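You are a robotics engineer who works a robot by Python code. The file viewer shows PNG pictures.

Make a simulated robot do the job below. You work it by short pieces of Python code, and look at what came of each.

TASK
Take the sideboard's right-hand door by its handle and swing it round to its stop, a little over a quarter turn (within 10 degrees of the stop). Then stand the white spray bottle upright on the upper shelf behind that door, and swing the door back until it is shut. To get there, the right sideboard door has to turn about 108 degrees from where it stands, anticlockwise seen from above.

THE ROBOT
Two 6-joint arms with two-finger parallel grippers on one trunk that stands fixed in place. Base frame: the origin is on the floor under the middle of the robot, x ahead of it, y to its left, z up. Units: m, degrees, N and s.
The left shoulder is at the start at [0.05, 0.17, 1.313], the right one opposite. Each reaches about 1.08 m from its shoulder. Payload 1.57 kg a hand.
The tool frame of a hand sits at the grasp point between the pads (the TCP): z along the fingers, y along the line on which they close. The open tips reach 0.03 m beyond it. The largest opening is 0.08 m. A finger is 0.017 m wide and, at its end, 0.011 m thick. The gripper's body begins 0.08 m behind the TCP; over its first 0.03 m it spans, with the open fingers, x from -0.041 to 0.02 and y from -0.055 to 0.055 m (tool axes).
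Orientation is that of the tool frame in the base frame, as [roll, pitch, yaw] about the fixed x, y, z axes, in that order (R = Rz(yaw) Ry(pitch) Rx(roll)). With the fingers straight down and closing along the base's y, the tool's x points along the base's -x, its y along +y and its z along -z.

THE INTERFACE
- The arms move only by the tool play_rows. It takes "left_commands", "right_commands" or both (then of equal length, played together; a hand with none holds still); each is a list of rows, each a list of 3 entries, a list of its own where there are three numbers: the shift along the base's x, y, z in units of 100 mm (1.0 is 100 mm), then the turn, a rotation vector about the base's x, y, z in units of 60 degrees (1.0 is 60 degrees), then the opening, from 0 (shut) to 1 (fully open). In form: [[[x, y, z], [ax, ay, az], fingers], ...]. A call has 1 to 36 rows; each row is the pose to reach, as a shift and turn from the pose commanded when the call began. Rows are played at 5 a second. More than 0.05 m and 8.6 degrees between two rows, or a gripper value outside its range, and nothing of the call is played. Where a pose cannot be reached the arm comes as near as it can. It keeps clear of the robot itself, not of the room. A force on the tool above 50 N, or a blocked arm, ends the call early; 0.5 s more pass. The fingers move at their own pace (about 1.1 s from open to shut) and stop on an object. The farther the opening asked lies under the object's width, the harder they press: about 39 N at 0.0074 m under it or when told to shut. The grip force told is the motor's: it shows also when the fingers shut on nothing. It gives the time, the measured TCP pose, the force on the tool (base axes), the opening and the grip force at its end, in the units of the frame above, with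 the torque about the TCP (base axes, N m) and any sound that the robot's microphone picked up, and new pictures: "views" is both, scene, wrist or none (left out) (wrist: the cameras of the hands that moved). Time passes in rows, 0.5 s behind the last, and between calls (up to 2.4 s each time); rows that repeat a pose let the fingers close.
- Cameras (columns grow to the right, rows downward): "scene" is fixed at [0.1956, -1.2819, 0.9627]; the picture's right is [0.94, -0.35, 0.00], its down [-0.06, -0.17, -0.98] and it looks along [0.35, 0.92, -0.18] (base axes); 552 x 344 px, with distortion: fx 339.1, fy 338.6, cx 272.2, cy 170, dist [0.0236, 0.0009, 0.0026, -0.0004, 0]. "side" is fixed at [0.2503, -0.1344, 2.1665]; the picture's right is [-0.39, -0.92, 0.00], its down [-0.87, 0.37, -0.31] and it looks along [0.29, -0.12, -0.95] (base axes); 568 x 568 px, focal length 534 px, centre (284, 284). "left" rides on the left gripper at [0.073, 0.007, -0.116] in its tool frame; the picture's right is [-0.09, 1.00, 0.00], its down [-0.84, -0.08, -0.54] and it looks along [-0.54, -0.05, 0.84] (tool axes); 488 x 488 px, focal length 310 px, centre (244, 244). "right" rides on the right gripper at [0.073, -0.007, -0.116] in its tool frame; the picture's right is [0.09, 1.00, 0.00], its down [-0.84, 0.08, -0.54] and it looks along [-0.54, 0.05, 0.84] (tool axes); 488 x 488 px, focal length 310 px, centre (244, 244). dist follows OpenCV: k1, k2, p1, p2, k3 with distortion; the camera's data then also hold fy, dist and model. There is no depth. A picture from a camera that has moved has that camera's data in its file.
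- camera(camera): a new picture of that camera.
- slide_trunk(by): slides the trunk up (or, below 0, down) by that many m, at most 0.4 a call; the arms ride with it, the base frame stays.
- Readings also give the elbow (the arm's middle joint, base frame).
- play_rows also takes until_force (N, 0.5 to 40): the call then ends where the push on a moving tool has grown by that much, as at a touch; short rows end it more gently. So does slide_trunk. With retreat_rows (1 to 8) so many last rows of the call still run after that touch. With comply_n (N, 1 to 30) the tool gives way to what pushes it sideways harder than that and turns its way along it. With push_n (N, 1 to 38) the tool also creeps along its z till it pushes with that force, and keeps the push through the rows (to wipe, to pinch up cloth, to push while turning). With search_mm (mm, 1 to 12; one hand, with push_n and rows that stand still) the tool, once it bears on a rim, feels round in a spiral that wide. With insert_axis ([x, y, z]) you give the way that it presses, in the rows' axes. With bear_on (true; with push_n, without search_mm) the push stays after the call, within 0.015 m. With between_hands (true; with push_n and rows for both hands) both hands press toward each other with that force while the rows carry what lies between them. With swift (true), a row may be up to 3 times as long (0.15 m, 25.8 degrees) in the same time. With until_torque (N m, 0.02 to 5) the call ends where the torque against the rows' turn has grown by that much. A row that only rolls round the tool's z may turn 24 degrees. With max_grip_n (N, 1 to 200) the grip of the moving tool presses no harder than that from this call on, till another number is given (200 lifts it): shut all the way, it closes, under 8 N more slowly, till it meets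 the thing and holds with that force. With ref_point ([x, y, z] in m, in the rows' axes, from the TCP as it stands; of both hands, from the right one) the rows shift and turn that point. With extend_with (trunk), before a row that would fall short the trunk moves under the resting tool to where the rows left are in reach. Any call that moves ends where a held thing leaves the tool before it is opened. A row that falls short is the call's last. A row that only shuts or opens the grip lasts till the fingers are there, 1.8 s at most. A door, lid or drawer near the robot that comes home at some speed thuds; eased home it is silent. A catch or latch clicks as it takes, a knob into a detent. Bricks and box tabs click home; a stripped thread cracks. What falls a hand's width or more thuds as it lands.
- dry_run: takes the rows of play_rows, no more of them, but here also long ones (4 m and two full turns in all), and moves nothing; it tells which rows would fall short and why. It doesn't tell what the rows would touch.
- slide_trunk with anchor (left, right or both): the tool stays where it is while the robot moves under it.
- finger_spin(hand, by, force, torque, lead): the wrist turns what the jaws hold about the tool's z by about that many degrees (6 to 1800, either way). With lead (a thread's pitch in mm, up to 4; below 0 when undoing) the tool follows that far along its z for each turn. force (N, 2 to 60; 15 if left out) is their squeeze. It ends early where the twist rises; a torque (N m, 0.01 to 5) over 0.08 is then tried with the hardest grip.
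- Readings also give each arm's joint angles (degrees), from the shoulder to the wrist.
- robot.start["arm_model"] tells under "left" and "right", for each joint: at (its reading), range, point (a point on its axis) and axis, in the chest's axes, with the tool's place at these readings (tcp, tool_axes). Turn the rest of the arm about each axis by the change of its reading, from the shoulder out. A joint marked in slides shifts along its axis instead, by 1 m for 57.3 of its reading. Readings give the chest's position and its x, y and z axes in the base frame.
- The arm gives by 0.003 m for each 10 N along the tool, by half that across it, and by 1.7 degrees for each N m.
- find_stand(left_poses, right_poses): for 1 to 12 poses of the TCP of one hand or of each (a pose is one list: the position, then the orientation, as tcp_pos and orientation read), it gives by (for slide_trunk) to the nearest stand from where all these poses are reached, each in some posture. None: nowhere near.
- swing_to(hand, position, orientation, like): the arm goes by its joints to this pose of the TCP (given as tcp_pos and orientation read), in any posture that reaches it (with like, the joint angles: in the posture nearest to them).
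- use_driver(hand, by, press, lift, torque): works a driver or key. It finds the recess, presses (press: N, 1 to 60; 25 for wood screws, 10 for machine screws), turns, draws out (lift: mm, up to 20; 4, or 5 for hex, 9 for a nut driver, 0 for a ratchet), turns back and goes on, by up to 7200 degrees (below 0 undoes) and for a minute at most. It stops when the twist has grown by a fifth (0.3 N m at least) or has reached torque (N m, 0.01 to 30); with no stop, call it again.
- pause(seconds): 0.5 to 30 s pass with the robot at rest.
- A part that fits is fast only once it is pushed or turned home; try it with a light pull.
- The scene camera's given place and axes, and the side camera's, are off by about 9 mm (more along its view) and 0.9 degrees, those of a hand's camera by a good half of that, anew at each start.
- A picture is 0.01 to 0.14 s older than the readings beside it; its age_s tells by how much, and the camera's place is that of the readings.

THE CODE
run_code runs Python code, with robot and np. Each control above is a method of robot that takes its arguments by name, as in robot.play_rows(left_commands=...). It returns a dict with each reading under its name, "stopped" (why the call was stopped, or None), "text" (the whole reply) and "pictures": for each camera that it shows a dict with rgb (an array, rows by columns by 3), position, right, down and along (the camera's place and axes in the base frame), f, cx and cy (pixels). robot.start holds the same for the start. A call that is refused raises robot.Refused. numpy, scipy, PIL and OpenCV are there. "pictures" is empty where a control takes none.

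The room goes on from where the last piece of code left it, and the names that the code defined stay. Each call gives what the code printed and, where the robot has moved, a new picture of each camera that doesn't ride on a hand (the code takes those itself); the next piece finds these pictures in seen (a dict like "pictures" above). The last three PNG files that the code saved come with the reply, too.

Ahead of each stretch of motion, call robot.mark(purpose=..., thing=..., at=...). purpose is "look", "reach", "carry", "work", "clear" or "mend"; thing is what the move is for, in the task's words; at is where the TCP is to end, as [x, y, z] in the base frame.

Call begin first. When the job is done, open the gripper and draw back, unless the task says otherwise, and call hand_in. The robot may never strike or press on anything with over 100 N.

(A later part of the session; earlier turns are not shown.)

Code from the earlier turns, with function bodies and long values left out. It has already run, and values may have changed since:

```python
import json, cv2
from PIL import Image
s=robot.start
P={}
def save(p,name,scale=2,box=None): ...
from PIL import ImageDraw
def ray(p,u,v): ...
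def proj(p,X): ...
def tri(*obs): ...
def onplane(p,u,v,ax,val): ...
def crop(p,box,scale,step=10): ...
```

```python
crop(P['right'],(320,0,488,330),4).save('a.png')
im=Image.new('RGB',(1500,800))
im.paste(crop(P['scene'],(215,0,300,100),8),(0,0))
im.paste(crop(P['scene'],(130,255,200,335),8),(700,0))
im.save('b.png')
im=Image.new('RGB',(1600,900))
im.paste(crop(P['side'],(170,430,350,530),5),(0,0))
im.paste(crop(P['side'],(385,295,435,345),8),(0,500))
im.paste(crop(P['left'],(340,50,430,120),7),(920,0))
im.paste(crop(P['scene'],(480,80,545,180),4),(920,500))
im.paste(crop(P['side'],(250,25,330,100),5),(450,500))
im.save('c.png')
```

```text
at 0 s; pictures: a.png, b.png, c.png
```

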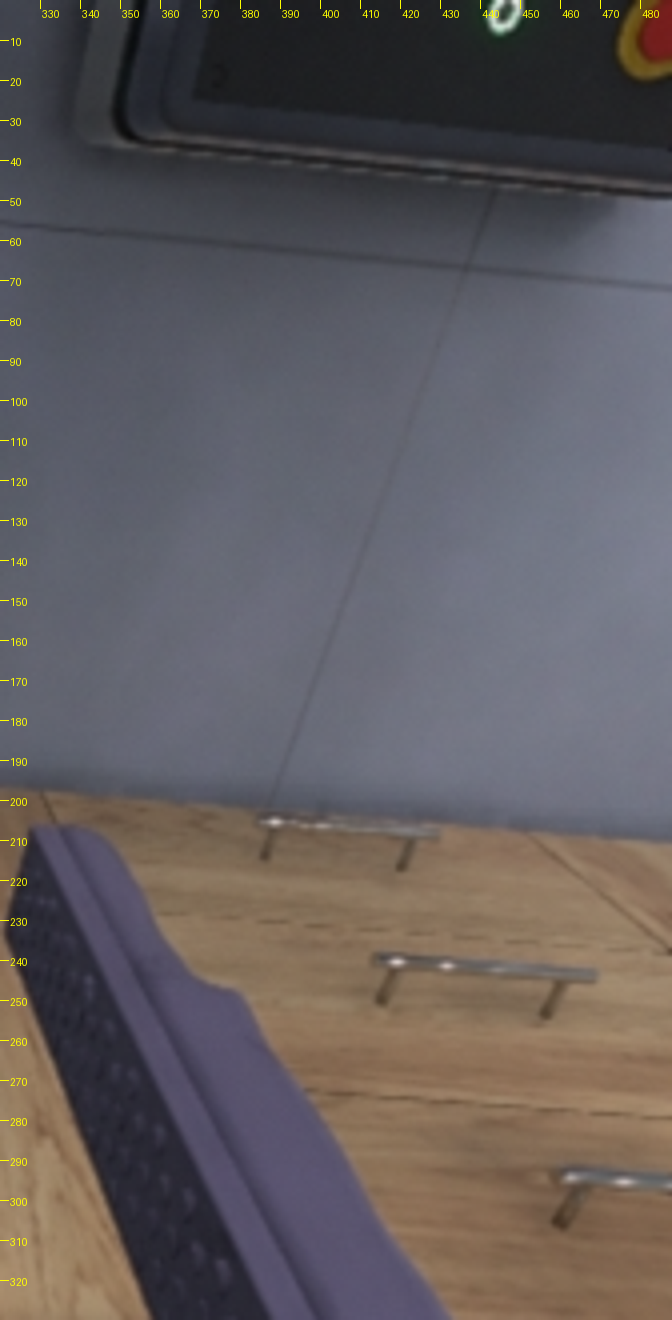

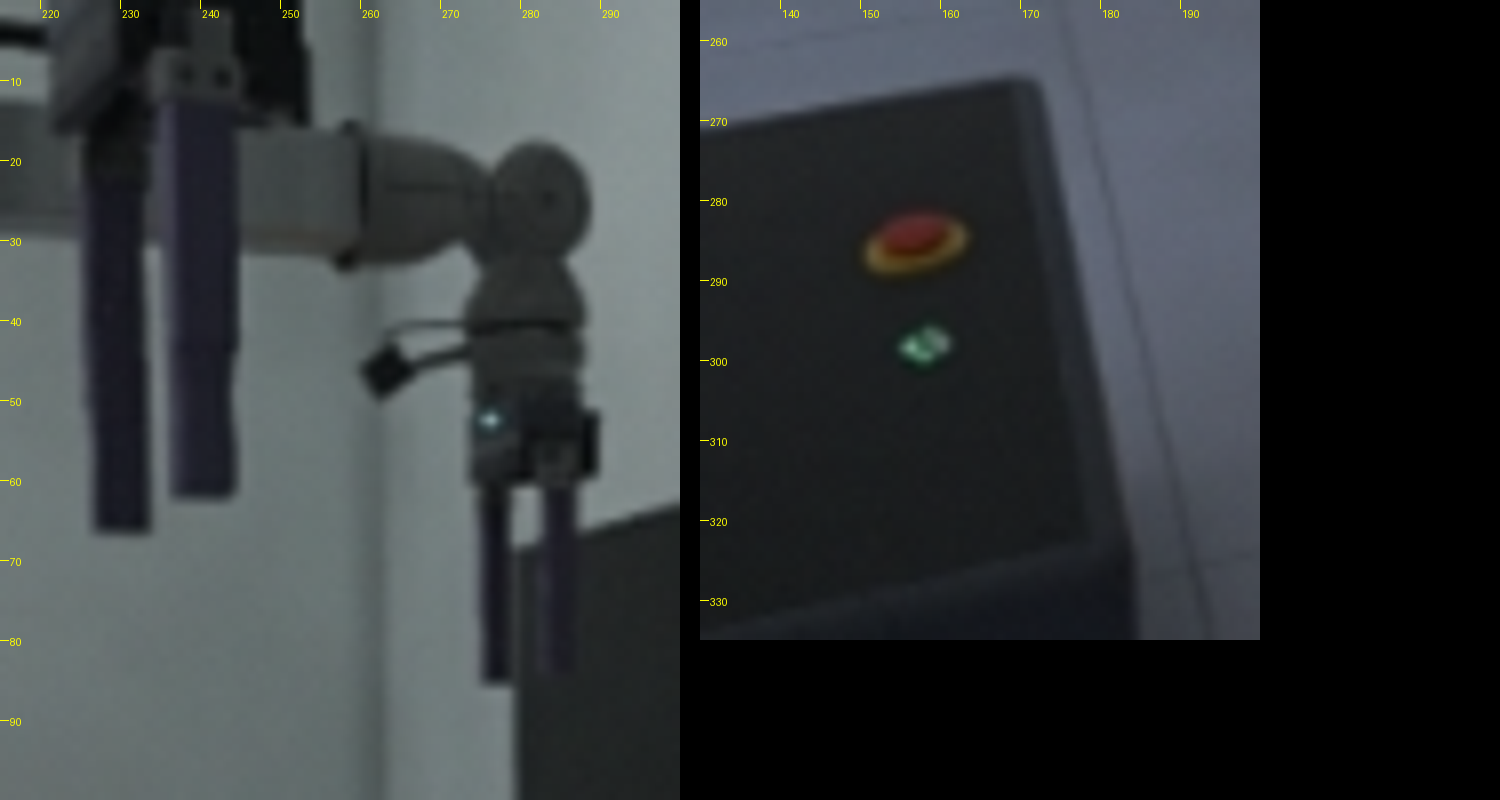

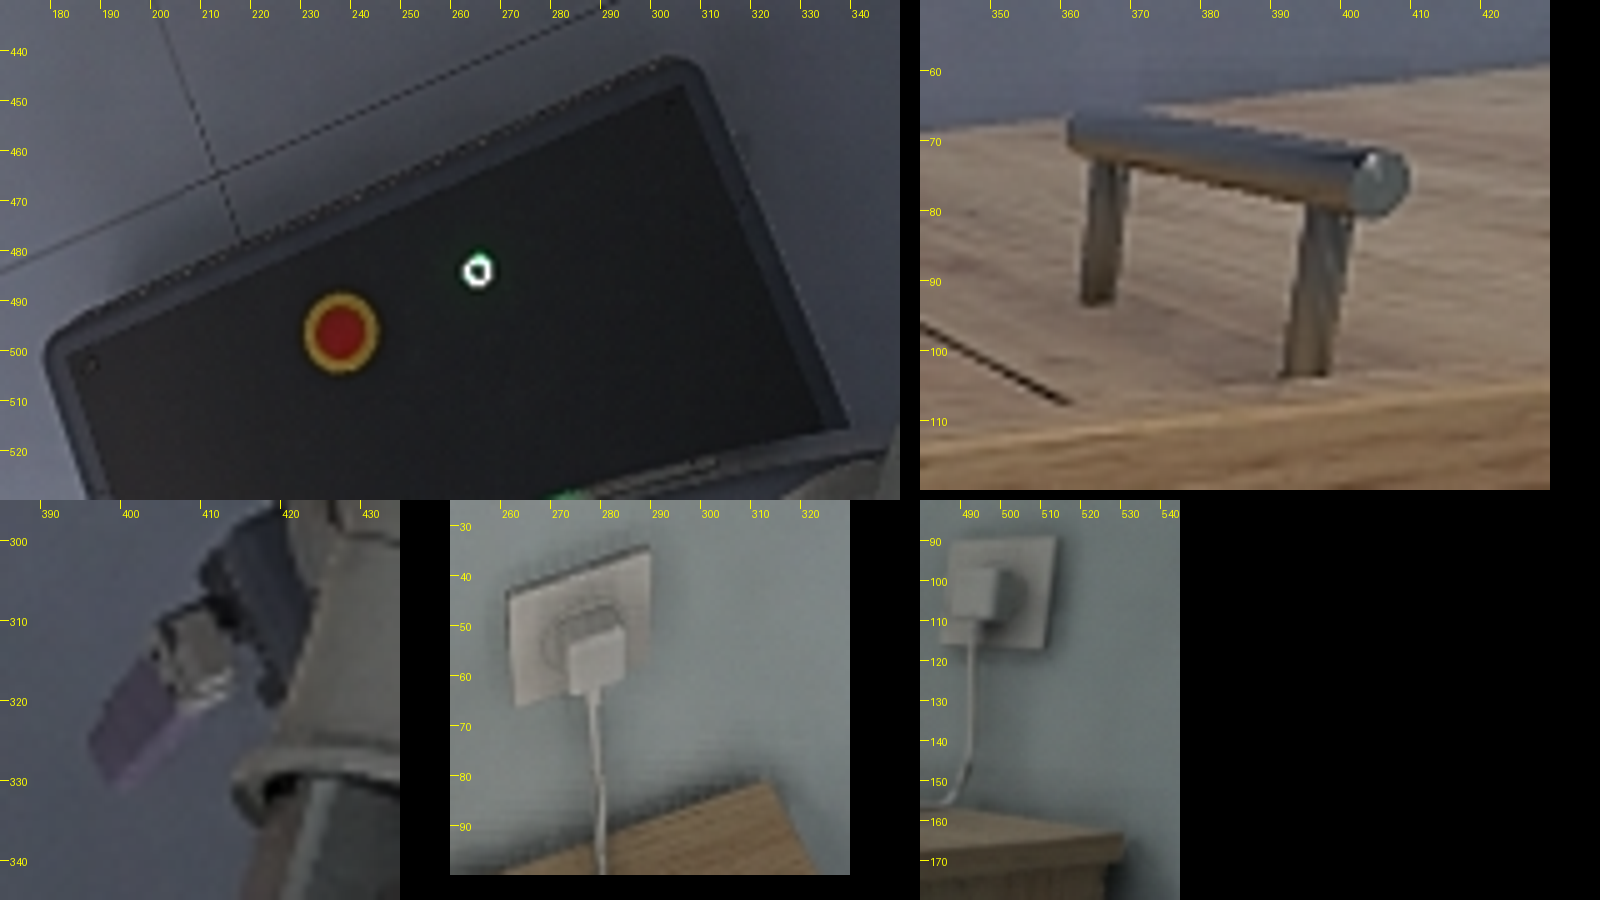

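```python
from scipy.optimize import least_squares
from scipy.spatial.transform import Rotation as Rot
obs={
'topFR':{'scene':(409.5,174.3),'side':(375.6,199),'right':(156.8,329)},
'topFRb':{'scene':(409,182),'right':(158.5,321.4)},
'topBR':{'scene':(530.7,163.3),'side':(314.2,81)},
'doorBR':{'side':(343.3,279.3),'right':(205.8,187.2)},
'doorBL':{'side':(232.7,323.8),'right':(330.2,197.5),'left':(145.5,90)},
'doorBL2':{'side':(115,371.7),'right':(451,207.3),'left':(296,73.5)},
'knot':{'side':(325.2,270.3),'right':(228.9,215.5)},
'h_top':{'scene':(312.6,167.7),'side':(231.5,273)},
'h_bot':{'scene':(312,211.5),'side':(236.5,290.5),'left':(48.5,103.2)},
'h_p1':{'scene':(321.8,172.2),'side':(227.3,263.7),'left':(7.3,143.4)},
'h_p2':{'scene':(321.3,205),'left':(50.6,126)},
'd1R':{'scene':(295.9,176.8),'side':(156.5,299.3),'left':(162.4,121),'right':(460,306)},
'd1L':{'scene':(284.6,172),'side':(114.8,315.5),'left':(238.4,113)},
'd2R':{'scene':(295.6,227.9),'side':(172.6,319.4),'right':(415,250.6),'left':(184,99.6)},
'd2L':{'scene':(284.6,219.3),'side':(136,334.3),'right':(456,254)},
'd3R':{'scene':(295.5,276.2),'side':(184.8,335.3),'right':(386,214.5)},
'd3L':{'scene':(284.5,264.5),'side':(152.8,348.4),'right':(420,217.2)},
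'd1eR':{'side':(167.2,308.6),'left':(144.5,97.4),'scene':(289.5,178.3)},
'd1eL':{'side':(111.3,330.2),'left':(248.5,86.2)},
'lh_top':{'scene':(261,149.7),'left':(405.7,76.2)},
'lh_p1':{'scene':(268,152.8),'left':(395,103.6)},
'lh_p2':{'scene':(268.2,176.3),'left':(365.4,93.3)},
'led':{'scene':(158.1,298),'side':(265.6,484.1),'right':(446,2.8)},
'tileX':{'scene':(191.3,325.3),'side':(213.6,464.7),'right':(436.3,66.8)},
'boxFL':{'scene':(313.2,142),'side':(111.5,255),'left':(198.3,216.8)},
'boxFR':{'side':(175.7,230.7),'left':(74.6,228)},
'plateTR':{'scene':(513.5,89),'side':(290,35)},
'plateBL':{'scene':(485,115.5),'side':(263,66.3)},
'bat1':{'scene':(410.5,167.3),'side':(354.5,191.5),'right':(181.6,347)},
'bat2':{'scene':(401.5,166),'side':(345.2,195),'right':(196,347.6)},
'yelFR':{'scene':(351,154.4),'side':(257.5,223.3),'right':(326,360.7)},
'Lf1':{'scene':(277,85.4)},'Lf2':{'scene':(284.7,84),'side':(79.5,269.5)},
'Rf1':{'scene':(230.3,66.5),'side':(398.5,328)},'Rf2':{'scene':(240.3,62)},
}
known={'Lf1':[0.7938,0.1697+.045,1.0616],'Lf2':[0.7938,0.1697-.045,1.0616],'Rf1':[0.4025,-0.509+.045,1.0617],'Rf2':[0.4025,-0.509-.045,1.0617]}
cams=['scene','side','left','right']
def adj(p,d):
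    q=dict(p);R=Rot.from_rotvec(d[3:6]).as_matrix()
    q['position']=p['position']+d[:3]
    for k in('right','down','along'):q[k]=R@p[k]
    return q
names=list(obs)
X0=[np.array(known[n]) if n in known else tri(*[(P[c],*uv) for c,uv in obs[n].items()])[0] for n in names]
def res(x):
    r=[];C={}
    for i,c in enumerate(cams):
        d=x[6*i:6*i+6];C[c]=adj(P[c],d);k=1 if i<2 else .55
        r+=list(d[:3]/(.006*k))+list(d[3:]/(np.radians(.55)*k))
    X=x[24:].reshape(-1,3)
    for n,Xi in zip(names,X):
        for c,uv in obs[n].items(): r+=list((proj(C[c],Xi)-uv)/.5)
        if n in known: r+=list((Xi-known[n])/.002)
        if n=='tileX': r.append(Xi[2]/.001)
    return np.array(r)
sol=least_squares(res,np.r_[np.zeros(24),np.ravel(X0)],loss='soft_l1')
C={c:adj(P[c],sol.x[6*i:6*i+6]) for i,c in enumerate(cams)}
D={c:sol.x[6*i:6*i+6] for i,c in enumerate(cams)}
for c in cams: print(c,D[c][:3],np.degrees(D[c][3:]))
W=dict(zip(names,sol.x[24:].reshape(-1,3)))
for n,x0 in zip(names,X0): print(n,W[n],x0,[round(float(np.linalg.norm(proj(C[c],W[n])-uv)),1) for c,uv in obs[n].items()])
```

```text
scene [-0.0024 -0.0164  0.0029] [-0.2995  0.3269 -0.0991]
side [ 0.0013 -0.0003 -0.0026] [-0.03    0.0143  0.0346]
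left [-0.002   0.0028  0.0035] [ 0.323   0.0926 -0.1205]
right [ 0.0024 -0.0022  0.    ] [-0.5336 -0.1449 -0.2992]
topFR [ 0.8019 -0.6496  0.7995] [ 0.7954 -0.6426  0.8053] [0.1, 0.2, 0.2]
topFRb [ 0.8014 -0.6509  0.7806] [ 0.7936 -0.6412  0.7854] [0.3, 0.2]
topBR [ 1.2374 -0.6505  0.8008] [ 1.2266 -0.6435  0.8118] [0.2, 0.3]
doorBR [ 0.8133 -0.6385  0.0732] [ 0.799  -0.6247  0.1067] [0.1, 0.0]
doorBL [ 0.812  -0.1482  0.0762] [ 0.8054 -0.1453  0.1004] [0.2, 0.2, 0.0]
doorBL2 [0.8119 0.346  0.0708] [0.8033 0.3389 0.1004] [0.2, 0.2, 0.1]
knot [ 0.8111 -0.5371  0.297 ] [ 0.8007 -0.528   0.3162] [0.0, 0.0]
h_top [ 0.7733 -0.1939  0.7409] [ 0.7681 -0.1922  0.7508] [0.0, 0.0]
h_bot [ 0.7756 -0.194   0.5712] [ 0.7729 -0.1917  0.5833] [0.4, 0.2, 0.2]
h_p1 [ 0.8115 -0.1943  0.7215] [ 0.8091 -0.1911  0.7309] [0.2, 0.2, 0.1]
h_p2 [ 0.8127 -0.1946  0.593 ] [ 0.8111 -0.1903  0.6053] [0.1, 0.1]
d1R [0.8126 0.0355 0.6591] [0.807  0.0364 0.6705] [0.2, 0.1, 0.2, 0.1]
d1L [0.8128 0.1638 0.6573] [0.8088 0.1611 0.6706] [0.2, 0.1, 0.0]
d2R [0.8121 0.0348 0.4224] [0.8065 0.0351 0.438 ] [0.1, 0.1, 0.1, 0.2]
d2L [0.8126 0.1638 0.4216] [0.8044 0.1644 0.4372] [0.1, 0.4, 0.3]
d3R [0.8128 0.0355 0.1854] [0.8045 0.0374 0.205 ] [0.3, 0.2, 0.0]
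d3L [0.8117 0.1631 0.1857] [0.8033 0.1636 0.2057] [0.2, 0.2, 0.1]
d1eR [0.7741 0.0153 0.6592] [0.7707 0.0156 0.6709] [0.4, 0.3, 0.4]
d1eL [0.774  0.1843 0.6615] [0.7731 0.1812 0.6711] [0.3, 0.1]
lh_top [0.7744 0.395  0.7391] [0.7697 0.3836 0.7519] [0.2, 0.0]
lh_p1 [0.8113 0.3944 0.7207] [0.8065 0.3823 0.7343] [0.3, 0.1]
lh_p2 [0.8129 0.3947 0.5918] [0.8081 0.3829 0.6078] [0.1, 0.0]
led [ 0.2075 -0.0505  0.2582] [ 0.2068 -0.0487  0.2744] [0.1, 0.3, 0.1]
tileX [0.342  0.1188 0.    ] [0.3397 0.1195 0.0222] [0.1, 0.2, 0.1]
boxFL [0.9255 0.0934 0.8024] [0.9192 0.0925 0.8149] [0.2, 0.5, 0.2]
boxFR [ 0.9246 -0.0932  0.8054] [ 0.9236 -0.0928  0.8111] [0.4, 0.2]
plateTR [ 1.2447 -0.5701  1.0138] [ 1.2344 -0.5639  1.0225] [0.2, 0.2]
plateBL [ 1.2442 -0.489   0.9328] [ 1.2337 -0.4836  0.9427] [0.2, 0.2]
bat1 [ 0.8448 -0.6029  0.8044] [ 0.838  -0.5963  0.811 ] [1.1, 0.2, 0.3]
bat2 [ 0.8437 -0.5739  0.8043] [ 0.8369 -0.5673  0.8107] [0.2, 0.3, 0.3]
yelFR [ 0.8598 -0.3099  0.8023] [ 0.8527 -0.306   0.8095] [0.3, 0.5, 0.3]
Lf1 [0.7937 0.2147 1.0617] [0.7938 0.2147 1.0616] [0.0]
Lf2 [0.7931 0.1241 1.0616] [0.7938 0.1247 1.0616] [0.3, 0.2]
Rf1 [ 0.4032 -0.4627  1.0612] [ 0.4025 -0.464   1.0617] [0.1, 0.2]
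Rf2 [ 0.4026 -0.554   1.0611] [ 0.4025 -0.554   1.0617] [0.1]
at 0 s; pictures: none, as the robot has not moved
```

```python
print('nozzle',tri((C['scene'],394,76.6),(C['side'],255.5,131)))
print('head rear low',tri((C['scene'],372.4,86.2),(C['side'],277.8,165.5)))
print('head rear top',tri((C['scene'],375.3,74.3),(C['side'],274.6,154.5)))
print('collar',tri((C['scene'],380.3,89.5),(C['side'],267.5,159)))
print('base rear', onplane(C['right'],289.5,361.7,2,0.802), onplane(C['side'],281,211.5,2,0.802))
for uv in [(363,154),(363.5,135),(391.8,130),(365,124),(391,120),(370,113),(387,110),(375.5,97),(384.3,97),(380,73.7)]:
    print(uv,onplane(C['scene'],*uv,1,-0.38))
for dz in [-0.2,-0.5,-1,-2,0.3,0.5,1]:
    try:
        r=robot.dry_run(right_commands=[[[0,0,dz],[0,0,0],1]])
        print(dz,r['text'])
    except robot.Refused as e: print(dz,'ref',e)
```

```text
nozzle (array([ 0.9742, -0.365 ,  1.0592]), [0.0012, 0.0012])
head rear low (array([ 0.881 , -0.3833,  1.0277]), [0.0016, 0.0016])
head rear top (array([ 0.8914, -0.38  ,  1.0642]), [0.001, 0.001])
collar (array([ 0.917 , -0.3717,  1.0168]), [0.0019, 0.0019])
base rear [ 0.8709 -0.3827  0.802 ] [ 0.8685 -0.3857  0.802 ]
(363, 154) [ 0.8584 -0.38    0.812 ]
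(363.5, 135) [ 0.857  -0.38    0.8738]
(391.8, 130) [ 0.9676 -0.38    0.8868]
(365, 124) [ 0.8607 -0.38    0.9089]
(391, 120) [ 0.9619 -0.38    0.9199]
(370, 113) [ 0.8778 -0.38    0.9435]
(387, 110) [ 0.9434 -0.38    0.9525]
(375.5, 97) [ 0.8957 -0.38    0.9938]
(384.3, 97) [ 0.9298 -0.38    0.994 ]
(380, 73.7) [ 0.908 -0.38   1.066]
-0.2 right hand would fall short: row 1 (row 1: the arm can't take that pose from this posture; short by 0.02 m and 0.0 degrees; no clear posture reaches the last pose from here; with extend_with the robot looks for a place from which the rows are in reach)
-0.5 right hand would fall short: row 1 (row 1: the arm can't take that pose from this posture; short by 0.049 m and 0.0 degrees; the last pose is in reach with the trunk moved by -0.05 m; with extend_with the robot looks for a place from which the rows are in reach)
-1 right hand would fall short: row 1 (row 1: the arm can't take that pose from this posture; short by 0.099 m and 0.0 degrees; the last pose is in reach with the trunk moved by -0.1 m; with extend_with the robot looks for a place from which the rows are in reach)
-2 right hand would fall short: row 1 (row 1: the arm can't take that pose from this posture; short by 0.199 m and 0.0 degrees; the last pose is in reach with the trunk moved by -0.2 m; with extend_with the robot looks for a place from which the rows are in reach)
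0.3 right hand would fall short: row 1 (row 1: the arm can't take that pose from this posture; short by 0.03 m and 0.0 degrees; no clear posture reaches the last pose from here; it does with the tool turned by [-30.0, 0.0, 0.0] degrees about the base axes; with extend_with the robot looks for a place from which the rows are in reach)
0.5 right hand would fall short: row 1 (row 1: the arm can't take that pose from this posture; short by 0.051 m and 0.0 degrees; the last pose is in reach with the trunk moved by 0.05 m; with extend_with the robot looks for a place from which the rows are in reach)
1 right hand would fall short: row 1 (row 1: the arm can't take that pose from this posture; short by 0.101 m and 0.0 degrees; the last pose is in reach with the trunk moved by 0.1 m; with extend_with the robot looks for a place from which the rows are in reach)
at 0 s; pictures: scene, side
```

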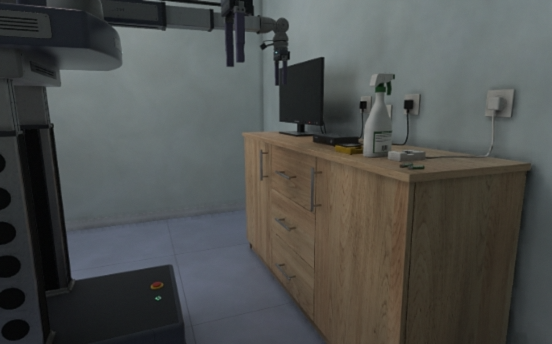

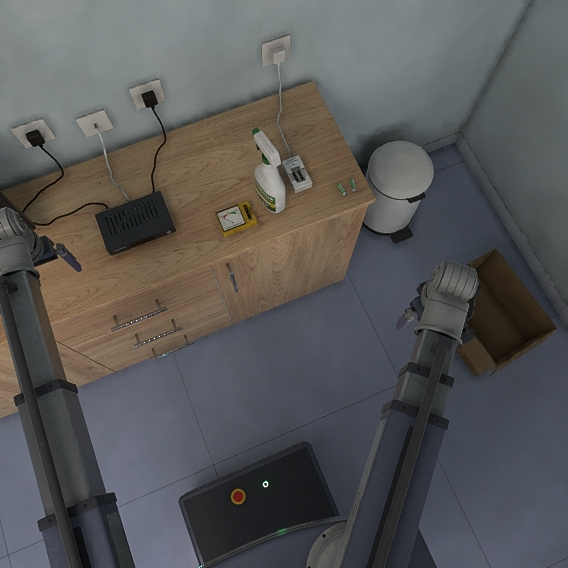

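```python
L=0.2215
def Rof(yaw,tilt):
    p,t=np.radians([yaw,tilt])
    z=np.array([np.sin(t)*np.cos(p),np.sin(t)*np.sin(p),-np.cos(t)]);y=np.array([-np.sin(p),np.cos(p),0])
    return np.c_[np.cross(y,z),y,z]
def eul(R): return Rot.from_matrix(R).as_euler('xyz',degrees=True)
def Re(e): return Rot.from_euler('xyz',e,degrees=True).as_matrix()
SH={'right':np.array([0.051,-0.1703]),'left':np.array([0.051,0.1697])}
def ik(h,p,R):
    w=np.array(p)-L*R[:,2];d=w[:2]-SH[h];az=np.arctan2(d[1],d[0]);r=np.hypot(*d)
    M=Rot.from_euler('z',-az).as_matrix()@R
    z=M[:,2];j6=-np.arccos(z[0]);j5=np.arctan2(z[1],-z[2])
    B=Rot.from_euler('x',j5).as_matrix()@Rot.from_euler('y',-(j6+np.pi/2)).as_matrix()
    N=B.T@M@np.diag([-1,1,-1]);j7=-np.arctan2(N[1,0],N[0,0])
    return np.round([np.degrees(az),r,*np.degrees([j5,j6,j7]),w[2]],3)
def rot2(a): a=np.radians(a);return np.array([[np.cos(a),-np.sin(a)],[np.sin(a),np.cos(a)]])
hinge=np.array([0.821,-0.636]);bar=np.array([0.7745,-0.1942])
TILT=23;RY=-10
poses=[]
for th in [0,20,40,60,80,100,108,112]:
    p=np.r_[hinge+rot2(th)@(bar-[0.003,0]-hinge),0.913-L*np.cos(np.radians(TILT))];R=Rof(RY+th,TILT)
    print(th,p,ik('right',p,R));poses.append([*map(float,p),*map(float,eul(R))])
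print(robot.find_stand(right_poses=poses)['text'])
print(ik('right',s['right_tcp_pos'],Re(s['right_orientation'])))
R=Rof(12,70);p=[0.915,-0.375,0.89];print(ik('right',p,R));print(robot.find_stand(right_poses=[[*p,*map(float,eul(R))]])['text'])
```

```text
0 [ 0.7715 -0.1942  0.7091] [ -0.8     0.635  -3.882 -67.312   9.979   0.913]
20 [ 0.6234 -0.2378  0.7091] [ -9.612   0.494   8.109 -68.404 -21.161   0.913]
40 [ 0.4991 -0.3294  0.7091] [-28.471   0.424  19.891 -78.21  -60.545   0.913]
60 [ 0.4136 -0.458   0.7091] [-49.064   0.469  22.742 -93.529 -98.354   0.913]
80 [ 0.3773 -0.608   0.7091] [ -60.246    0.598   17.952 -104.622 -127.924    0.913]
100 [ 0.3945 -0.7615  0.7091] [ -63.121    0.76    10.863 -110.397 -151.161    0.913]
108 [ 0.4161 -0.8196  0.7091] [ -62.836    0.826    7.933 -111.659 -159.316    0.913]
112 [ 0.4299 -0.8474  0.7091] [ -62.478    0.859    6.48  -112.116 -163.211    0.913]
by: None
[-43.969   0.488   0.069 -89.928 -43.969   1.313]
[-20.581   0.705  55.945 -37.644 -61.844   0.966]
by: None
at 0 s; pictures: scene, side
```

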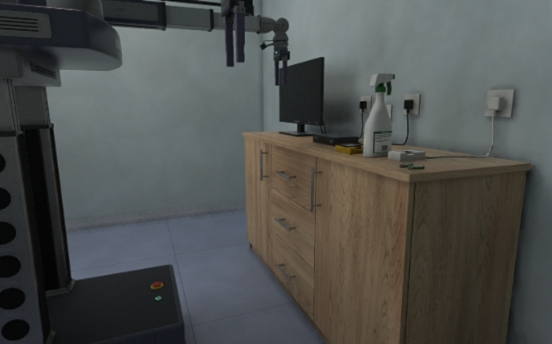

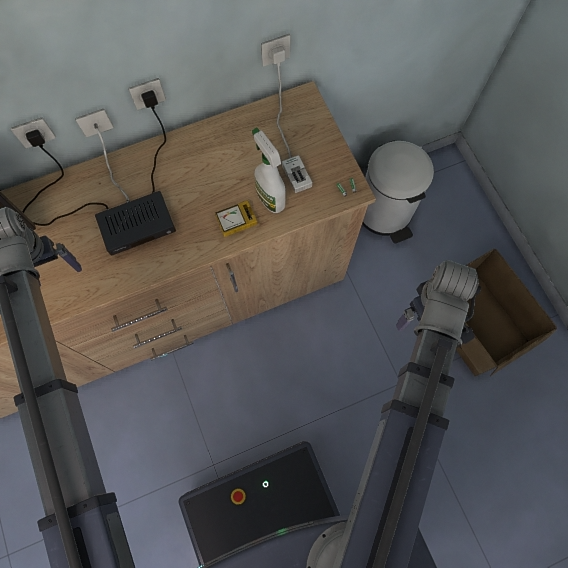

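```python
S=dict(s)
def cur(h): return np.array(S[h+'_tcp_pos'],float),Re(S[h+'_orientation'])
def torows(h,poses,grips,base=None):
    p0,R0=base if base is not None else cur(h)
    if np.isscalar(grips): grips=[grips]*len(poses)
    return [[list(map(float,(p-p0)*10)),list(map(float,np.degrees(Rot.from_matrix(R@R0.T).as_rotvec())/60)),float(g)] for (p,R),g in zip(poses,grips)]
def pose(x,y,yaw,tilt,wz): return np.array([x,y,wz-L*np.cos(np.radians(tilt))]),Rof(yaw,tilt)
def ease(n,a=0.25):
    t=(np.arange(200)+.5)/200;v=np.minimum(1,np.minimum(t,1-t)/a);v=np.sin(v*np.pi/2)
    c=np.r_[0,np.cumsum(v)];c/=c[-1];return np.interp(np.arange(1,n+1)/n,np.linspace(0,1,201),c)
def steps(rows):
    a=np.array([[0,0,0]]+[r[0] for r in rows])/10;b=Rot.from_rotvec(np.radians(np.array([[0,0,0]]+[r[1] for r in rows])*60))
    return np.linalg.norm(np.diff(a,axis=0),axis=1).max(),np.degrees((b[1:]*b[:-1].inv()).magnitude()).max()
wz=1.3131
pre=bar-0.075*np.array([np.cos(np.radians(RY)),np.sin(np.radians(RY))])
a=np.array([0.4025,-0.509,0,0]);b=np.array([*pre,RY,TILT])
Rp=[pose(*(a+(b-a)*u),wz) for u in ease(14)]
a=np.array([0.7938,0.1697,0,0]);b=np.array([0.575,0.09,-50,55])
Lp=[pose(*(a+(b-a)*u),wz) for u in ease(14)]
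print(ik('left',*Lp[-1]))
arc=[pose(*(hinge+rot2(th)@(bar-[0.003,0]-hinge)),RY+th,TILT,wz) for th in np.linspace(0,112,20)]
print(robot.dry_run(right_commands=torows('right',Rp+arc,1),left_commands=torows('left',Lp+[Lp[-1]]*20,1))['text'])
print(steps(torows('right',Rp,1)),steps(torows('left',Lp,1)))
```

```text
[  8.281   0.412 -50.54  -64.49   70.48    1.313]
right hand would fall short: row 24, 25 (row 24: the arm can't take that pose from this posture; short by 0.012 m and 1.0 degrees; another posture of the arm reaches the last pose; with extend_with the robot looks for a place from which the rows are in reach)
(np.float64(0.0387413103127521), np.float64(2.1891171815097605)) (np.float64(0.024003094859678182), np.float64(6.487178606755375))
at 0 s; pictures: scene, side
```

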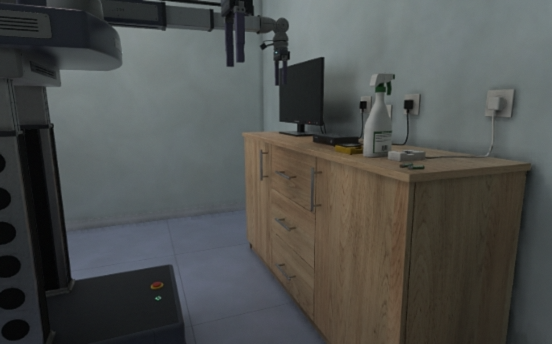

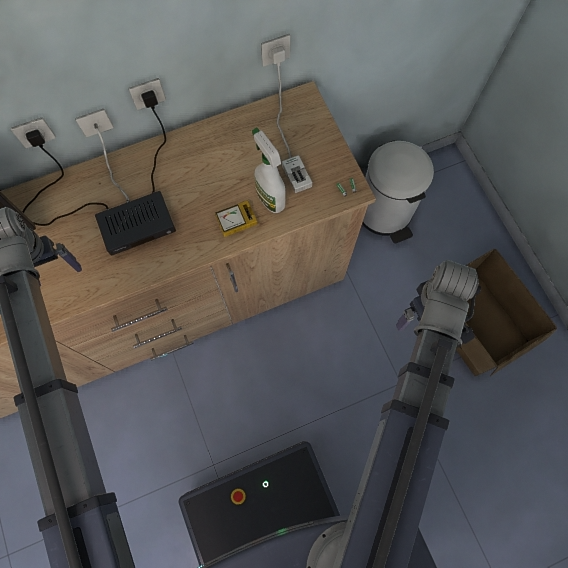

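```python
def arcp(ths,ry,tilt,wz,hg=None,b=None):
    hg=hinge if hg is None else hg; b=bar-[0.003,0] if b is None else b
    return [pose(*(hg+rot2(th)@(b-hg)),ry+th,tilt,wz) for th in ths]
for th in [40,47,53,59,65]:
    print(th,ik('right',*arcp([th],RY,TILT,wz)[0]),robot.dry_run(right_commands=torows('right',arcp([th],RY,TILT,wz),1))['text'])
for n in [20,26,30,36]:
    print(n,robot.dry_run(right_commands=torows('right',arcp(np.linspace(0,112,n),RY,TILT,wz),1))['text'])
print('back',robot.dry_run(right_commands=torows('right',arcp(np.r_[60,90,np.linspace(112,0,34)],RY,TILT,wz),1))['text'])
print('fine',robot.dry_run(right_commands=torows('right',arcp(np.linspace(20,80,36),RY,TILT,wz),1))['text'])
```

```text
40 [-28.471   0.424  19.891 -78.21  -60.545   1.313] right hand would fall short: row 1 (row 1: the arm can't take that pose from this posture; short by 0.184 m and 34.0 degrees; another posture of the arm reaches the last pose; with extend_with the robot looks for a place from which the rows are in reach)
47 [-36.298   0.427  22.125 -83.552 -74.56    1.313] right hand would fall short: row 1 (row 1: the arm can't take that pose from this posture; short by 0.136 m and 38.0 degrees; another posture of the arm reaches the last pose; with extend_with the robot looks for a place from which the rows are in reach)
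53 [-42.636   0.441  22.94  -88.296 -85.981   1.313] right hand would fall short: row 1 (row 1: the arm can't take that pose from this posture; short by 0.096 m and 43.0 degrees; another posture of the arm reaches the last pose; with extend_with the robot looks for a place from which the rows are in reach)
59 [-48.223   0.464  22.836 -92.816 -96.654   1.313] right hand would fall short: row 1 (row 1: the arm can't take that pose from this posture; short by 0.054 m and 46.0 degrees; another posture of the arm reaches the last pose; with extend_with the robot looks for a place from which the rows are in reach)
65 [ -52.855    0.495   22.     -96.881 -106.516    1.313] right hand would fall short: row 1 (row 1: the arm can't take that pose from this posture; short by 0.022 m and 50.0 degrees; another posture of the arm reaches the last pose; with extend_with the robot looks for a place from which the rows are in reach)
20 right hand would fall short: row 1, 7, 16, 17 (row 1: the arm can't take that pose from this posture; short by 0.437 m and 22.0 degrees; another posture of the arm reaches the last pose; with extend_with the robot looks for a place from which the rows are in reach)
26 right hand would fall short: row 1 (row 1: the arm can't take that pose from this posture; short by 0.437 m and 22.0 degrees; another posture of the arm reaches the last pose; with extend_with the robot looks for a place from which the rows are in reach)
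30 right hand would fall short: row 1 (row 1: the arm can't take that pose from this posture; short by 0.437 m and 22.0 degrees; another posture of the arm reaches the last pose; with extend_with the robot looks for a place from which the rows are in reach)
36 right hand would fall short: row 1 (row 1: the arm can't take that pose from this posture; short by 0.437 m and 22.0 degrees; another posture of the arm reaches the last pose; with extend_with the robot looks for a place from which the rows are in reach)
back right hand would fall short: row 1, 3 (row 1: the arm can't take that pose from this posture; short by 0.048 m and 47.0 degrees; another posture of the arm reaches the last pose; with extend_with the robot looks for a place from which the rows are in reach)
fine right hand would fall short: row 1 (row 1: the arm can't take that pose from this posture; short by 0.307 m and 22.0 degrees; another posture of the arm reaches the last pose; with extend_with the robot looks for a place from which the rows are in reach)
at 0 s; pictures: scene, side
```

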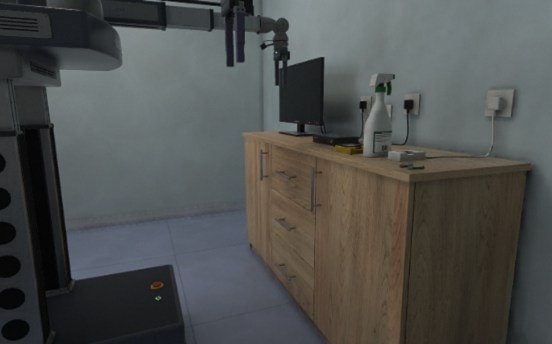

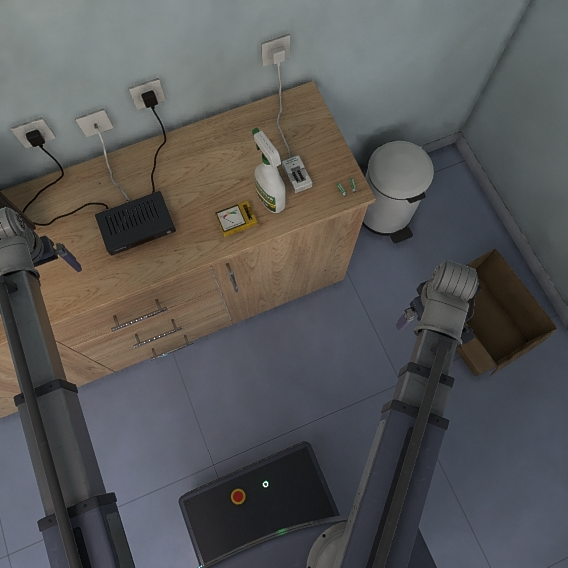

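```python
print('chest front',onplane(C['side'],282,529,2,1.2),onplane(C['side'],345,517,2,1.2),'box',onplane(C['side'],457,355,2,0.25),onplane(C['side'],475,376,2,0.25))
def show(r):
    global S
    S=dict(S);S.update({k:v for k,v in r.items() if k!='pictures'})
    print('stopped:',r['stopped']);print(r['text'])
    return r
a=np.array([0.4025,-0.509,0,0]);b=np.array([*pre,RY,TILT]);U=ease(15)
Rp=[pose(*(a+(b-a)*u),wz) for u in U]
a=np.array([0.7938,0.1697,0,0]);b=np.array([0.58,0.09,-50,55])
Lp=[pose(*(a+(b-a)*u),wz) for u in U]
rr=torows('right',Rp,1-0.55*U);ll=torows('left',Lp,1)
d=robot.dry_run(right_commands=rr,left_commands=ll)['text'];print(d)
assert 'fall short' not in d
robot.mark(purpose='reach',thing="handle of the sideboard's right-hand door",at=[0.7715,-0.194,0.709])
show(robot.play_rows(right_commands=rr,left_commands=ll))
assert S['stopped'] is None and S['left_tcp_pos'][0]<0.6
show(robot.slide_trunk(by=-0.4))
def pics(*cs): return {c:robot.camera(camera=c)['pictures'][c] for c in cs}
Q=pics('left','right')
save(np.hstack([Q['left']['rgb'],Q['right']['rgb']]),'wr.png',1.6)
```

```text
chest front [ 0.1541 -0.0907  1.2   ] [ 0.1303 -0.1943  1.2   ] box [ 0.3435 -0.8535  0.25  ] [ 0.2518 -0.8764  0.25  ]
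every row is in reach
stopped: None
time_s: 3.5
left_tcp_pos: [0.5776, 0.0892, 1.1863]
left_orientation: [180.0, 55.1, 130.3]
left_ft_force: [0.3, -0.6, -0.5]
left_moment: [0.01, -0.01, 0.01]
left_gripper_width: 0.0799
left_gripper_force: 0.2
left_joint angles: [7.9, 0.0, 0.1, 0.8, 50.5, -64.0, -70.1]
left_elbow: [0.3606, 0.2114, 1.3154]
right_tcp_pos: [0.6999, -0.1811, 1.1092]
right_orientation: [-179.5, 22.9, 170.4]
right_ft_force: [-0.7, 0.5, -0.7]
right_moment: [0.03, -0.01, -0.04]
right_gripper_width: 0.0357
right_gripper_force: 0.0
right_joint angles: [-0.5, 0.0, 4.7, 4.7, -4.7, -67.5, 11.2]
right_elbow: [0.5144, -0.1659, 1.3145]
left joints allow a turn about the tool's z of: [100.0, -240.0]
right joints allow a turn about the tool's z of: [160.0, -180.0]
trunk travel left (down, up): [-0.818, 0.152]
chest position: [0.0003, 0.0002, 1.3124]
chest axes: [[1.0, 0.0, -0.0003], [0.0, 1.0, -0.0001], [0.0003, 0.0001, 1.0]]
stopped: None
time_s: 8.5
left_tcp_pos: [0.5791, 0.0901, 0.786]
left_orientation: [-180.0, 55.2, 130.1]
left_ft_force: [0.2, -0.3, 0.3]
left_moment: [-0.02, 0.02, -0.02]
left_gripper_width: 0.0799
left_gripper_force: 0.0
left_joint angles: [8.1, 0.0, 0.2, 0.8, 50.7, -64.3, -70.5]
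left_elbow: [0.3637, 0.2128, 0.9147]
right_tcp_pos: [0.6991, -0.1813, 0.709]
right_orientation: [-179.7, 23.0, 170.3]
right_ft_force: [-0.4, 0.0, -0.5]
right_moment: [-0.01, 0.02, 0.0]
right_gripper_width: 0.0357
right_gripper_force: 0.1
right_joint angles: [-0.4, 0.0, 4.7, 4.7, -4.6, -67.5, 11.0]
right_elbow: [0.5179, -0.1682, 0.9119]
trunk travel left (down, up): [-0.418, 0.552]
chest position: [0.0005, 0.0009, 0.9131]
chest axes: [[1.0, 0.0, -0.0003], [0.0, 1.0, 0.0], [0.0003, 0.0, 1.0]]
at 9 s; pictures: scene, side, wr.png
```

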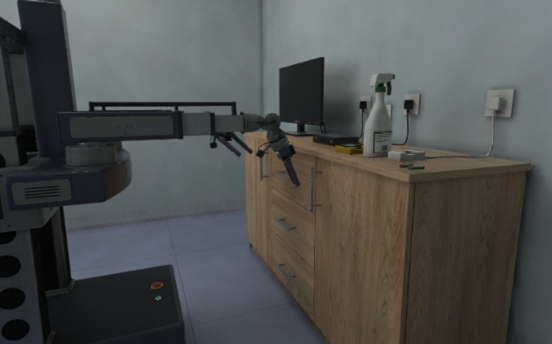

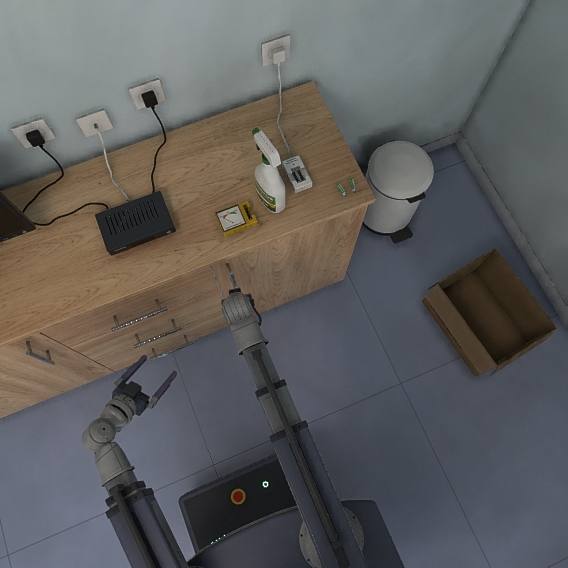

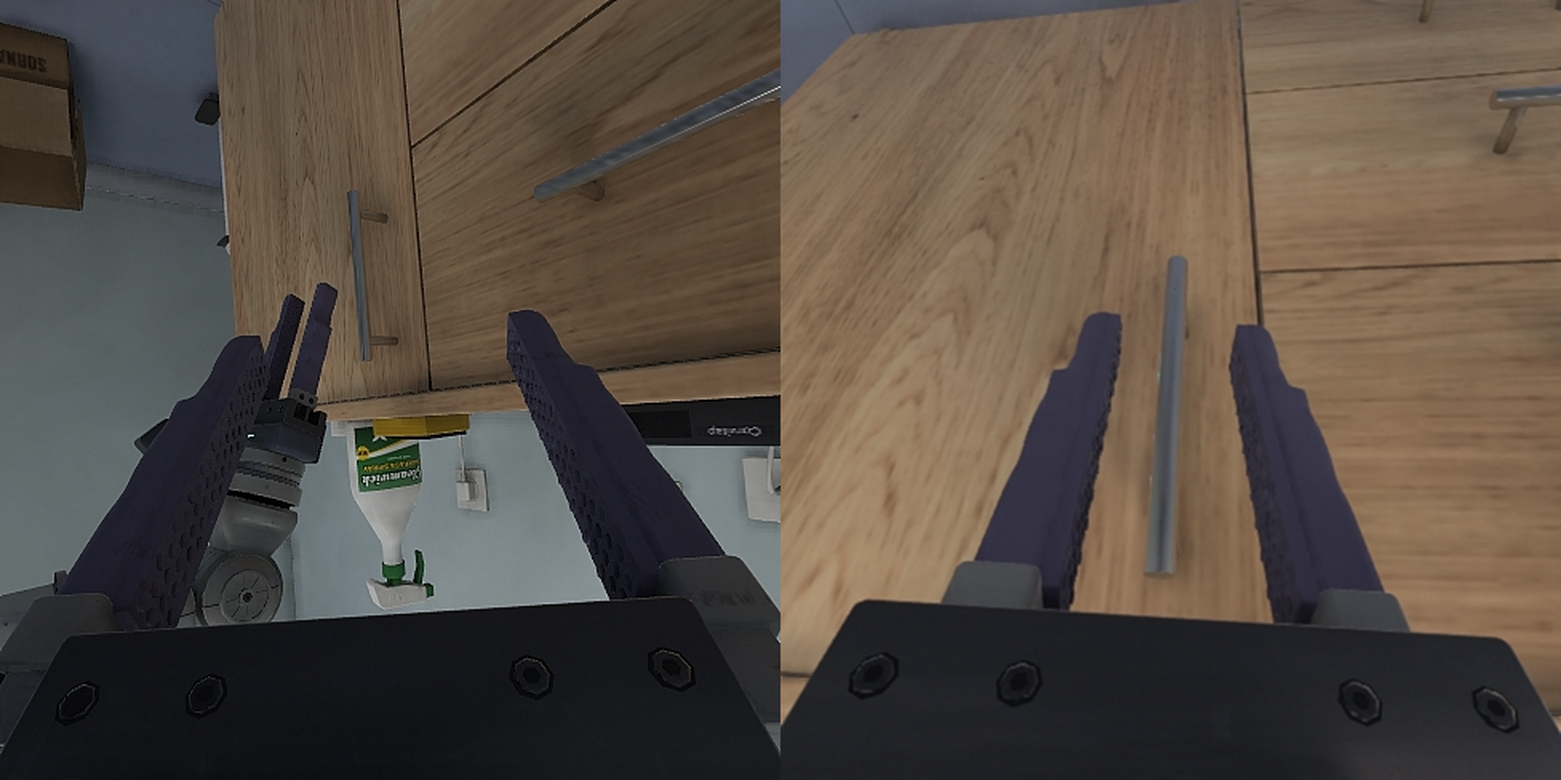

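```python
def axes(p): return np.c_[p['right'],p['down'],p['along']]
def corr(c,p):
    if c in('scene','side'): return adj(p,D[c])
    T=axes(p)@axes(P[c]).T
    return adj(p,np.r_[T@D[c][:3],T@D[c][3:]])
def pics(*cs): return {c:corr(c,robot.camera(camera=c)['pictures'][c]) for c in cs}
Q=pics('left','right','scene','side');Q1=Q
print(tri((Q['right'],(1160-781)/1.6,572/1.6),(Q['left'],365.5/1.6,359.5/1.6),(C['scene'],312.6,167.7)))
print(tri((Q['right'],(1178-781)/1.6,260/1.6),(Q['left'],353.5/1.6,192.5/1.6),(C['scene'],312,211.5)))
p,R=cur('right')
for sy in(-1,1):
    tip=p+R@[0.0085,sy*0.018,0.03];print(proj(Q['right'],tip)*1.6+[781,0],proj(Q['left'],tip)*1.6)
def rotcrop(p,box,scale): return crop(p,box,scale)
crop(Q['left'],(140,110,300,390),5).save('a.png')
crop(Q['scene'],(235,100,335,220),8).save('b.png')
```

```text
(array([ 0.7727, -0.1959,  0.742 ]), [0.0011, 0.0004, 0.0007])
(array([ 0.7743, -0.1962,  0.5735]), [0.0014, 0.0003, 0.0017])
[1134.1043  296.8748] [291.0754 290.6682]
[1247.6327  306.5864] [315.9549 281.1697]
at 9 s; pictures: a.png, b.png
```

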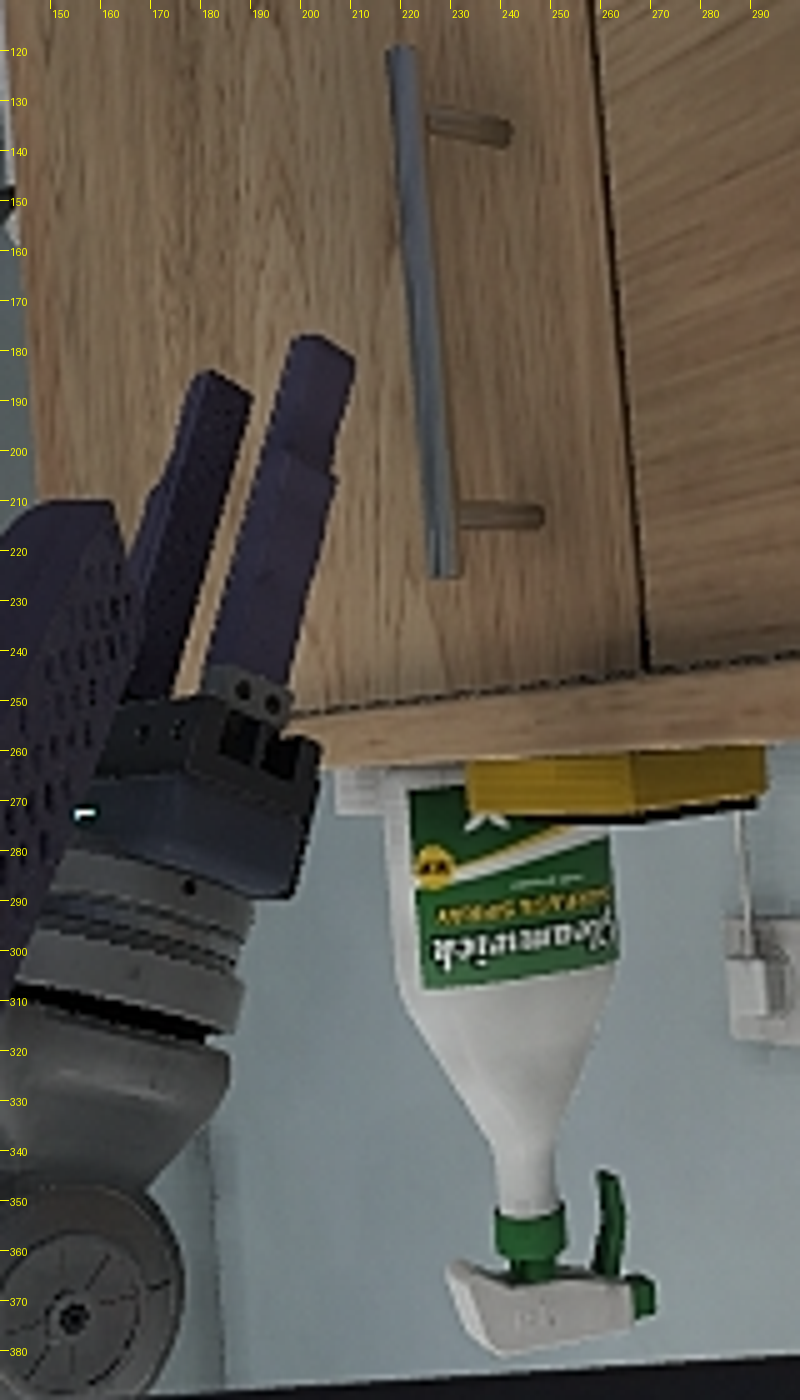

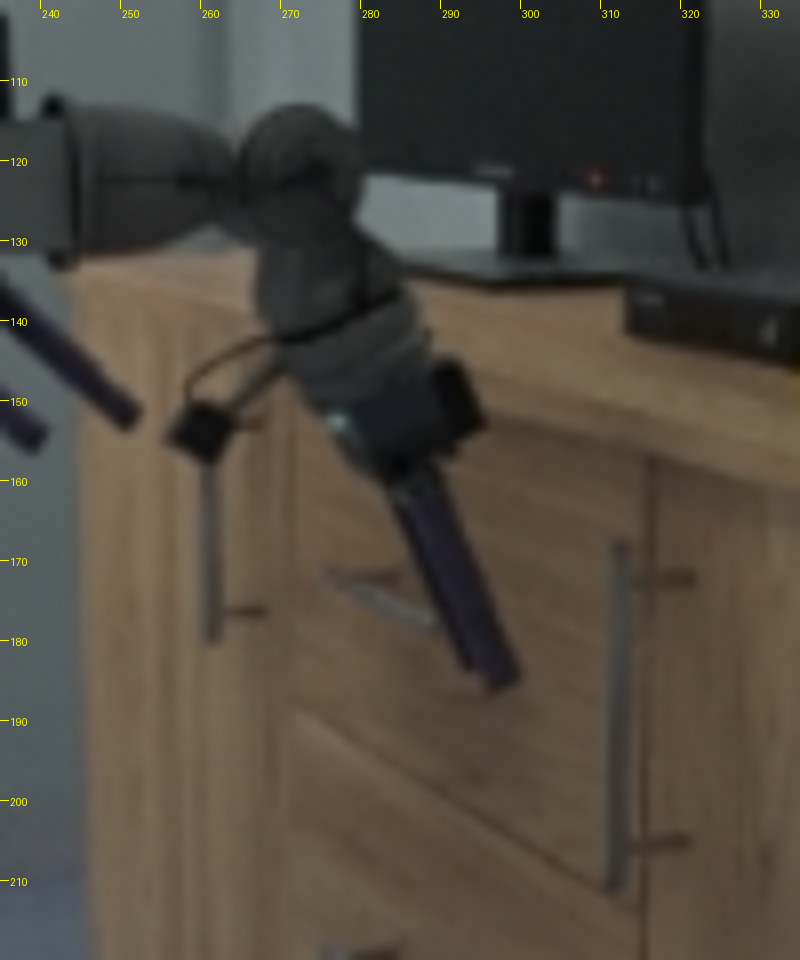

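```python
raw={c:robot.camera(camera=c)['pictures'][c] for c in('left','right')}
views={'scene':('scene',P['scene']),'side':('side',P['side']),'left':('left',P['left']),'right':('right',P['right']),'l1':('left',raw['left']),'r1':('right',raw['right'])}
obs['h_top'].update(l1=(228.7,225.2),r1=((1160-780.5)/1.6,572/1.6))
obs['h_bot'].update(l1=(220,120),r1=((1178-780.5)/1.6,260/1.6))
obs['h_p1'].update(l1=(247.3,213));obs['h_p2'].update(l1=(240.8,136.5))
obs['d1R'].update(l1=(598/1.6,193/1.6));obs['d2R'].update(r1=((1500-780.5)/1.6,150/1.6))
obs['doorBR'].update(r1=((853-780.5)/1.6,34/1.6))
obs['nozzle']={'scene':(393.6,76.6),'side':(255.7,131.2),'l1':(268.5,369.2)}
obs['collar']={'scene':(380.3,89.3),'l1':(246,356.5)}
pr,Rr=np.array(s['right_tcp_pos']),Re(s['right_orientation']);pl,Rl=np.array(s['left_tcp_pos']),Re(s['left_orientation'])
own={'or1':('right',(168.5,193),pr+Rr@[.0085,-.04,.03]),'or2':('right',(327.5,206.5),pr+Rr@[.0085,.04,.03]),
'or3':('right',(170,220),pr+Rr@[-.0085,-.04,.03]),'or4':('right',(321,233.5),pr+Rr@[-.0085,.04,.03]),
'ol1':('left',(162.3,210),pl+Rl@[.0085,-.04,.03]),'ol2':('left',(317.7,195),pl+Rl@[.0085,.04,.03]),'ol3':('left',(169,235),pl+Rl@[-.0085,-.04,.03])}
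def bundle():
    global D,C,W
    names=list(obs)
    def mk(x):
        V={}
        for v,(c,p) in views.items():
            d=x[6*cams.index(c):][:6];T=axes(p)@axes(P[c]).T;V[v]=adj(p,np.r_[T@d[:3],T@d[3:]])
        return V
    x0=np.r_[np.ravel([D[c] for c in cams]),0,0];V=mk(x0)
    X0=[W[n] if n in W else tri(*[(V[v],*uv) for v,uv in obs[n].items()])[0] for n in names]
    def res(x):
        r=[];V=mk(x)
        for i,c in enumerate(cams):
            d=x[6*i:6*i+6];k=1 if i<2 else .55
            r+=list(d[:3]/(.007*k))+list(d[3:]/(np.radians(.6)*k))
        r+=[x[24]/.001,x[25]/.003]
        for v,uv,Xk in own.values(): r+=list((proj(V[v],Xk+[x[24],0,x[25]])-uv)/1.2)
        for n,Xi in zip(names,x[26:].reshape(-1,3)):
            for v,uv in obs[n].items(): r+=list((proj(V[v],Xi)-uv)/(.5 if v in cams else .8))
            if n in known: r+=list((Xi-known[n]-[x[24],0,x[25]])/.0015)
            if n=='tileX': r.append(Xi[2]/.001)
        return np.array(r)
    so=least_squares(res,np.r_[x0,np.ravel(X0)],loss='soft_l1',max_nfev=25)
    D={c:so.x[6*i:6*i+6] for i,c in enumerate(cams)};C=mk(so.x);W=dict(zip(names,so.x[26:].reshape(-1,3)))
    for c in cams: print(c,D[c][:3],np.degrees(D[c][3:]))
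    print(so.x[24:26],[np.round(proj(C[v],Xk+[so.x[24],0,so.x[25]])-uv,1) for v,uv,Xk in own.values()])
    for n in ['topFR','topFRb','doorBR','doorBL','h_top','h_bot','h_p1','h_p2','d1R','d2R','nozzle','collar']: print(n,W[n],[round(float(np.linalg.norm(proj(C[c],W[n])-uv)),1) for c,uv in obs[n].items()])
bundle()
```

```text
scene [-0.0038 -0.0127  0.0034] [-0.3102  0.3812 -0.1331]
side [ 0.0004 -0.001  -0.0051] [0.0339 0.0211 0.0414]
left [-0.004   0.0024  0.0022] [ 0.4045  0.0719 -0.1528]
right [-0.0013  0.0011 -0.0009] [-0.589  -0.2365 -0.3936]
[-0.0007  0.0008] [array([ 1.6, -0.6]), array([-0.3, -1.1]), array([1.5, 2. ]), array([-1. ,  0.3]), array([-0.1, -1.4]), array([-2.3, -0.4]), array([0.5, 1.1])]
topFR [ 0.7995 -0.6476  0.7992] [0.1, 0.1, 0.1]
topFRb [ 0.7987 -0.6489  0.7804] [0.1, 0.1]
doorBR [ 0.8147 -0.6379  0.0658] [0.3, 0.1, 0.4]
doorBL [ 0.8103 -0.1467  0.0761] [0.2, 0.2, 0.0]
h_top [ 0.7712 -0.1926  0.7409] [0.0, 0.1, 0.2, 0.1]
h_bot [ 0.7733 -0.1928  0.5721] [0.4, 0.2, 0.5, 1.4, 0.1]
h_p1 [ 0.8094 -0.1929  0.7211] [0.2, 0.2, 0.2, 0.4]
h_p2 [ 0.8104 -0.1932  0.593 ] [0.2, 0.1, 0.2]
d1R [0.8102 0.0362 0.6588] [0.1, 0.1, 0.3, 0.4, 0.6]
d2R [0.8102 0.0359 0.4239] [0.3, 0.1, 0.2, 0.3, 0.8]
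nozzle [ 0.97   -0.3636  1.0594] [0.4, 0.2, 0.4]
collar [ 0.9146 -0.3727  1.018 ] [0.1, 0.1]
at 9 s; pictures: none, as the robot has not moved
```

```python
bar=np.array([0.772,-0.193]);wz=0.913
p,R=cur('right')
a=np.array([p[0],p[1],RY,TILT]);b=np.array([0.7700,-0.1927,RY,TILT]);U=ease(7)
Rp=[pose(*(a+(b-a)*u),wz) for u in U]
rr=torows('right',Rp+[Rp[-1]],[0.45]*7+[0])
robot.mark(purpose='reach',thing="handle of the sideboard's right-hand door",at=list(map(float,Rp[-1][0])))
show(robot.play_rows(right_commands=rr))
Q=pics('left','right')
save(np.hstack([Q['left']['rgb'],Q['right']['rgb']]),'wr.png',1.6)
```

```text
stopped: None
time_s: 11.4
left_tcp_pos: [0.5792, 0.0901, 0.7858]
left_orientation: [-180.0, 55.2, 130.1]
left_ft_force: [0.6, -0.3, -0.2]
left_moment: [0.05, -0.02, 0.0]
left_gripper_width: 0.0799
left_gripper_force: 0.0
left_joint angles: [8.1, 0.0, 0.2, 0.8, 50.7, -64.3, -70.4]
left_elbow: [0.3637, 0.2128, 0.9147]
right_tcp_pos: [0.7715, -0.1923, 0.7095]
right_orientation: [-180.0, 22.9, 169.7]
right_ft_force: [-0.3, -0.7, 0.3]
right_moment: [-0.1, -0.01, 0.0]
right_gripper_width: 0.0114
right_gripper_force: 38.6
right_joint angles: [0.7, 0.0, 6.8, 6.8, -4.0, -67.4, 10.4]
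right_elbow: [0.5863, -0.1767, 0.9148]
right joints allow a turn about the tool's z of: [160.0, -180.0]
trunk travel left (down, up): [-0.418, 0.552]
chest position: [0.0005, 0.0009, 0.9131]
chest axes: [[1.0, 0.0, -0.0004], [0.0, 1.0, 0.0], [0.0004, 0.0, 1.0]]
at 11 s; pictures: scene, side, wr.png
```

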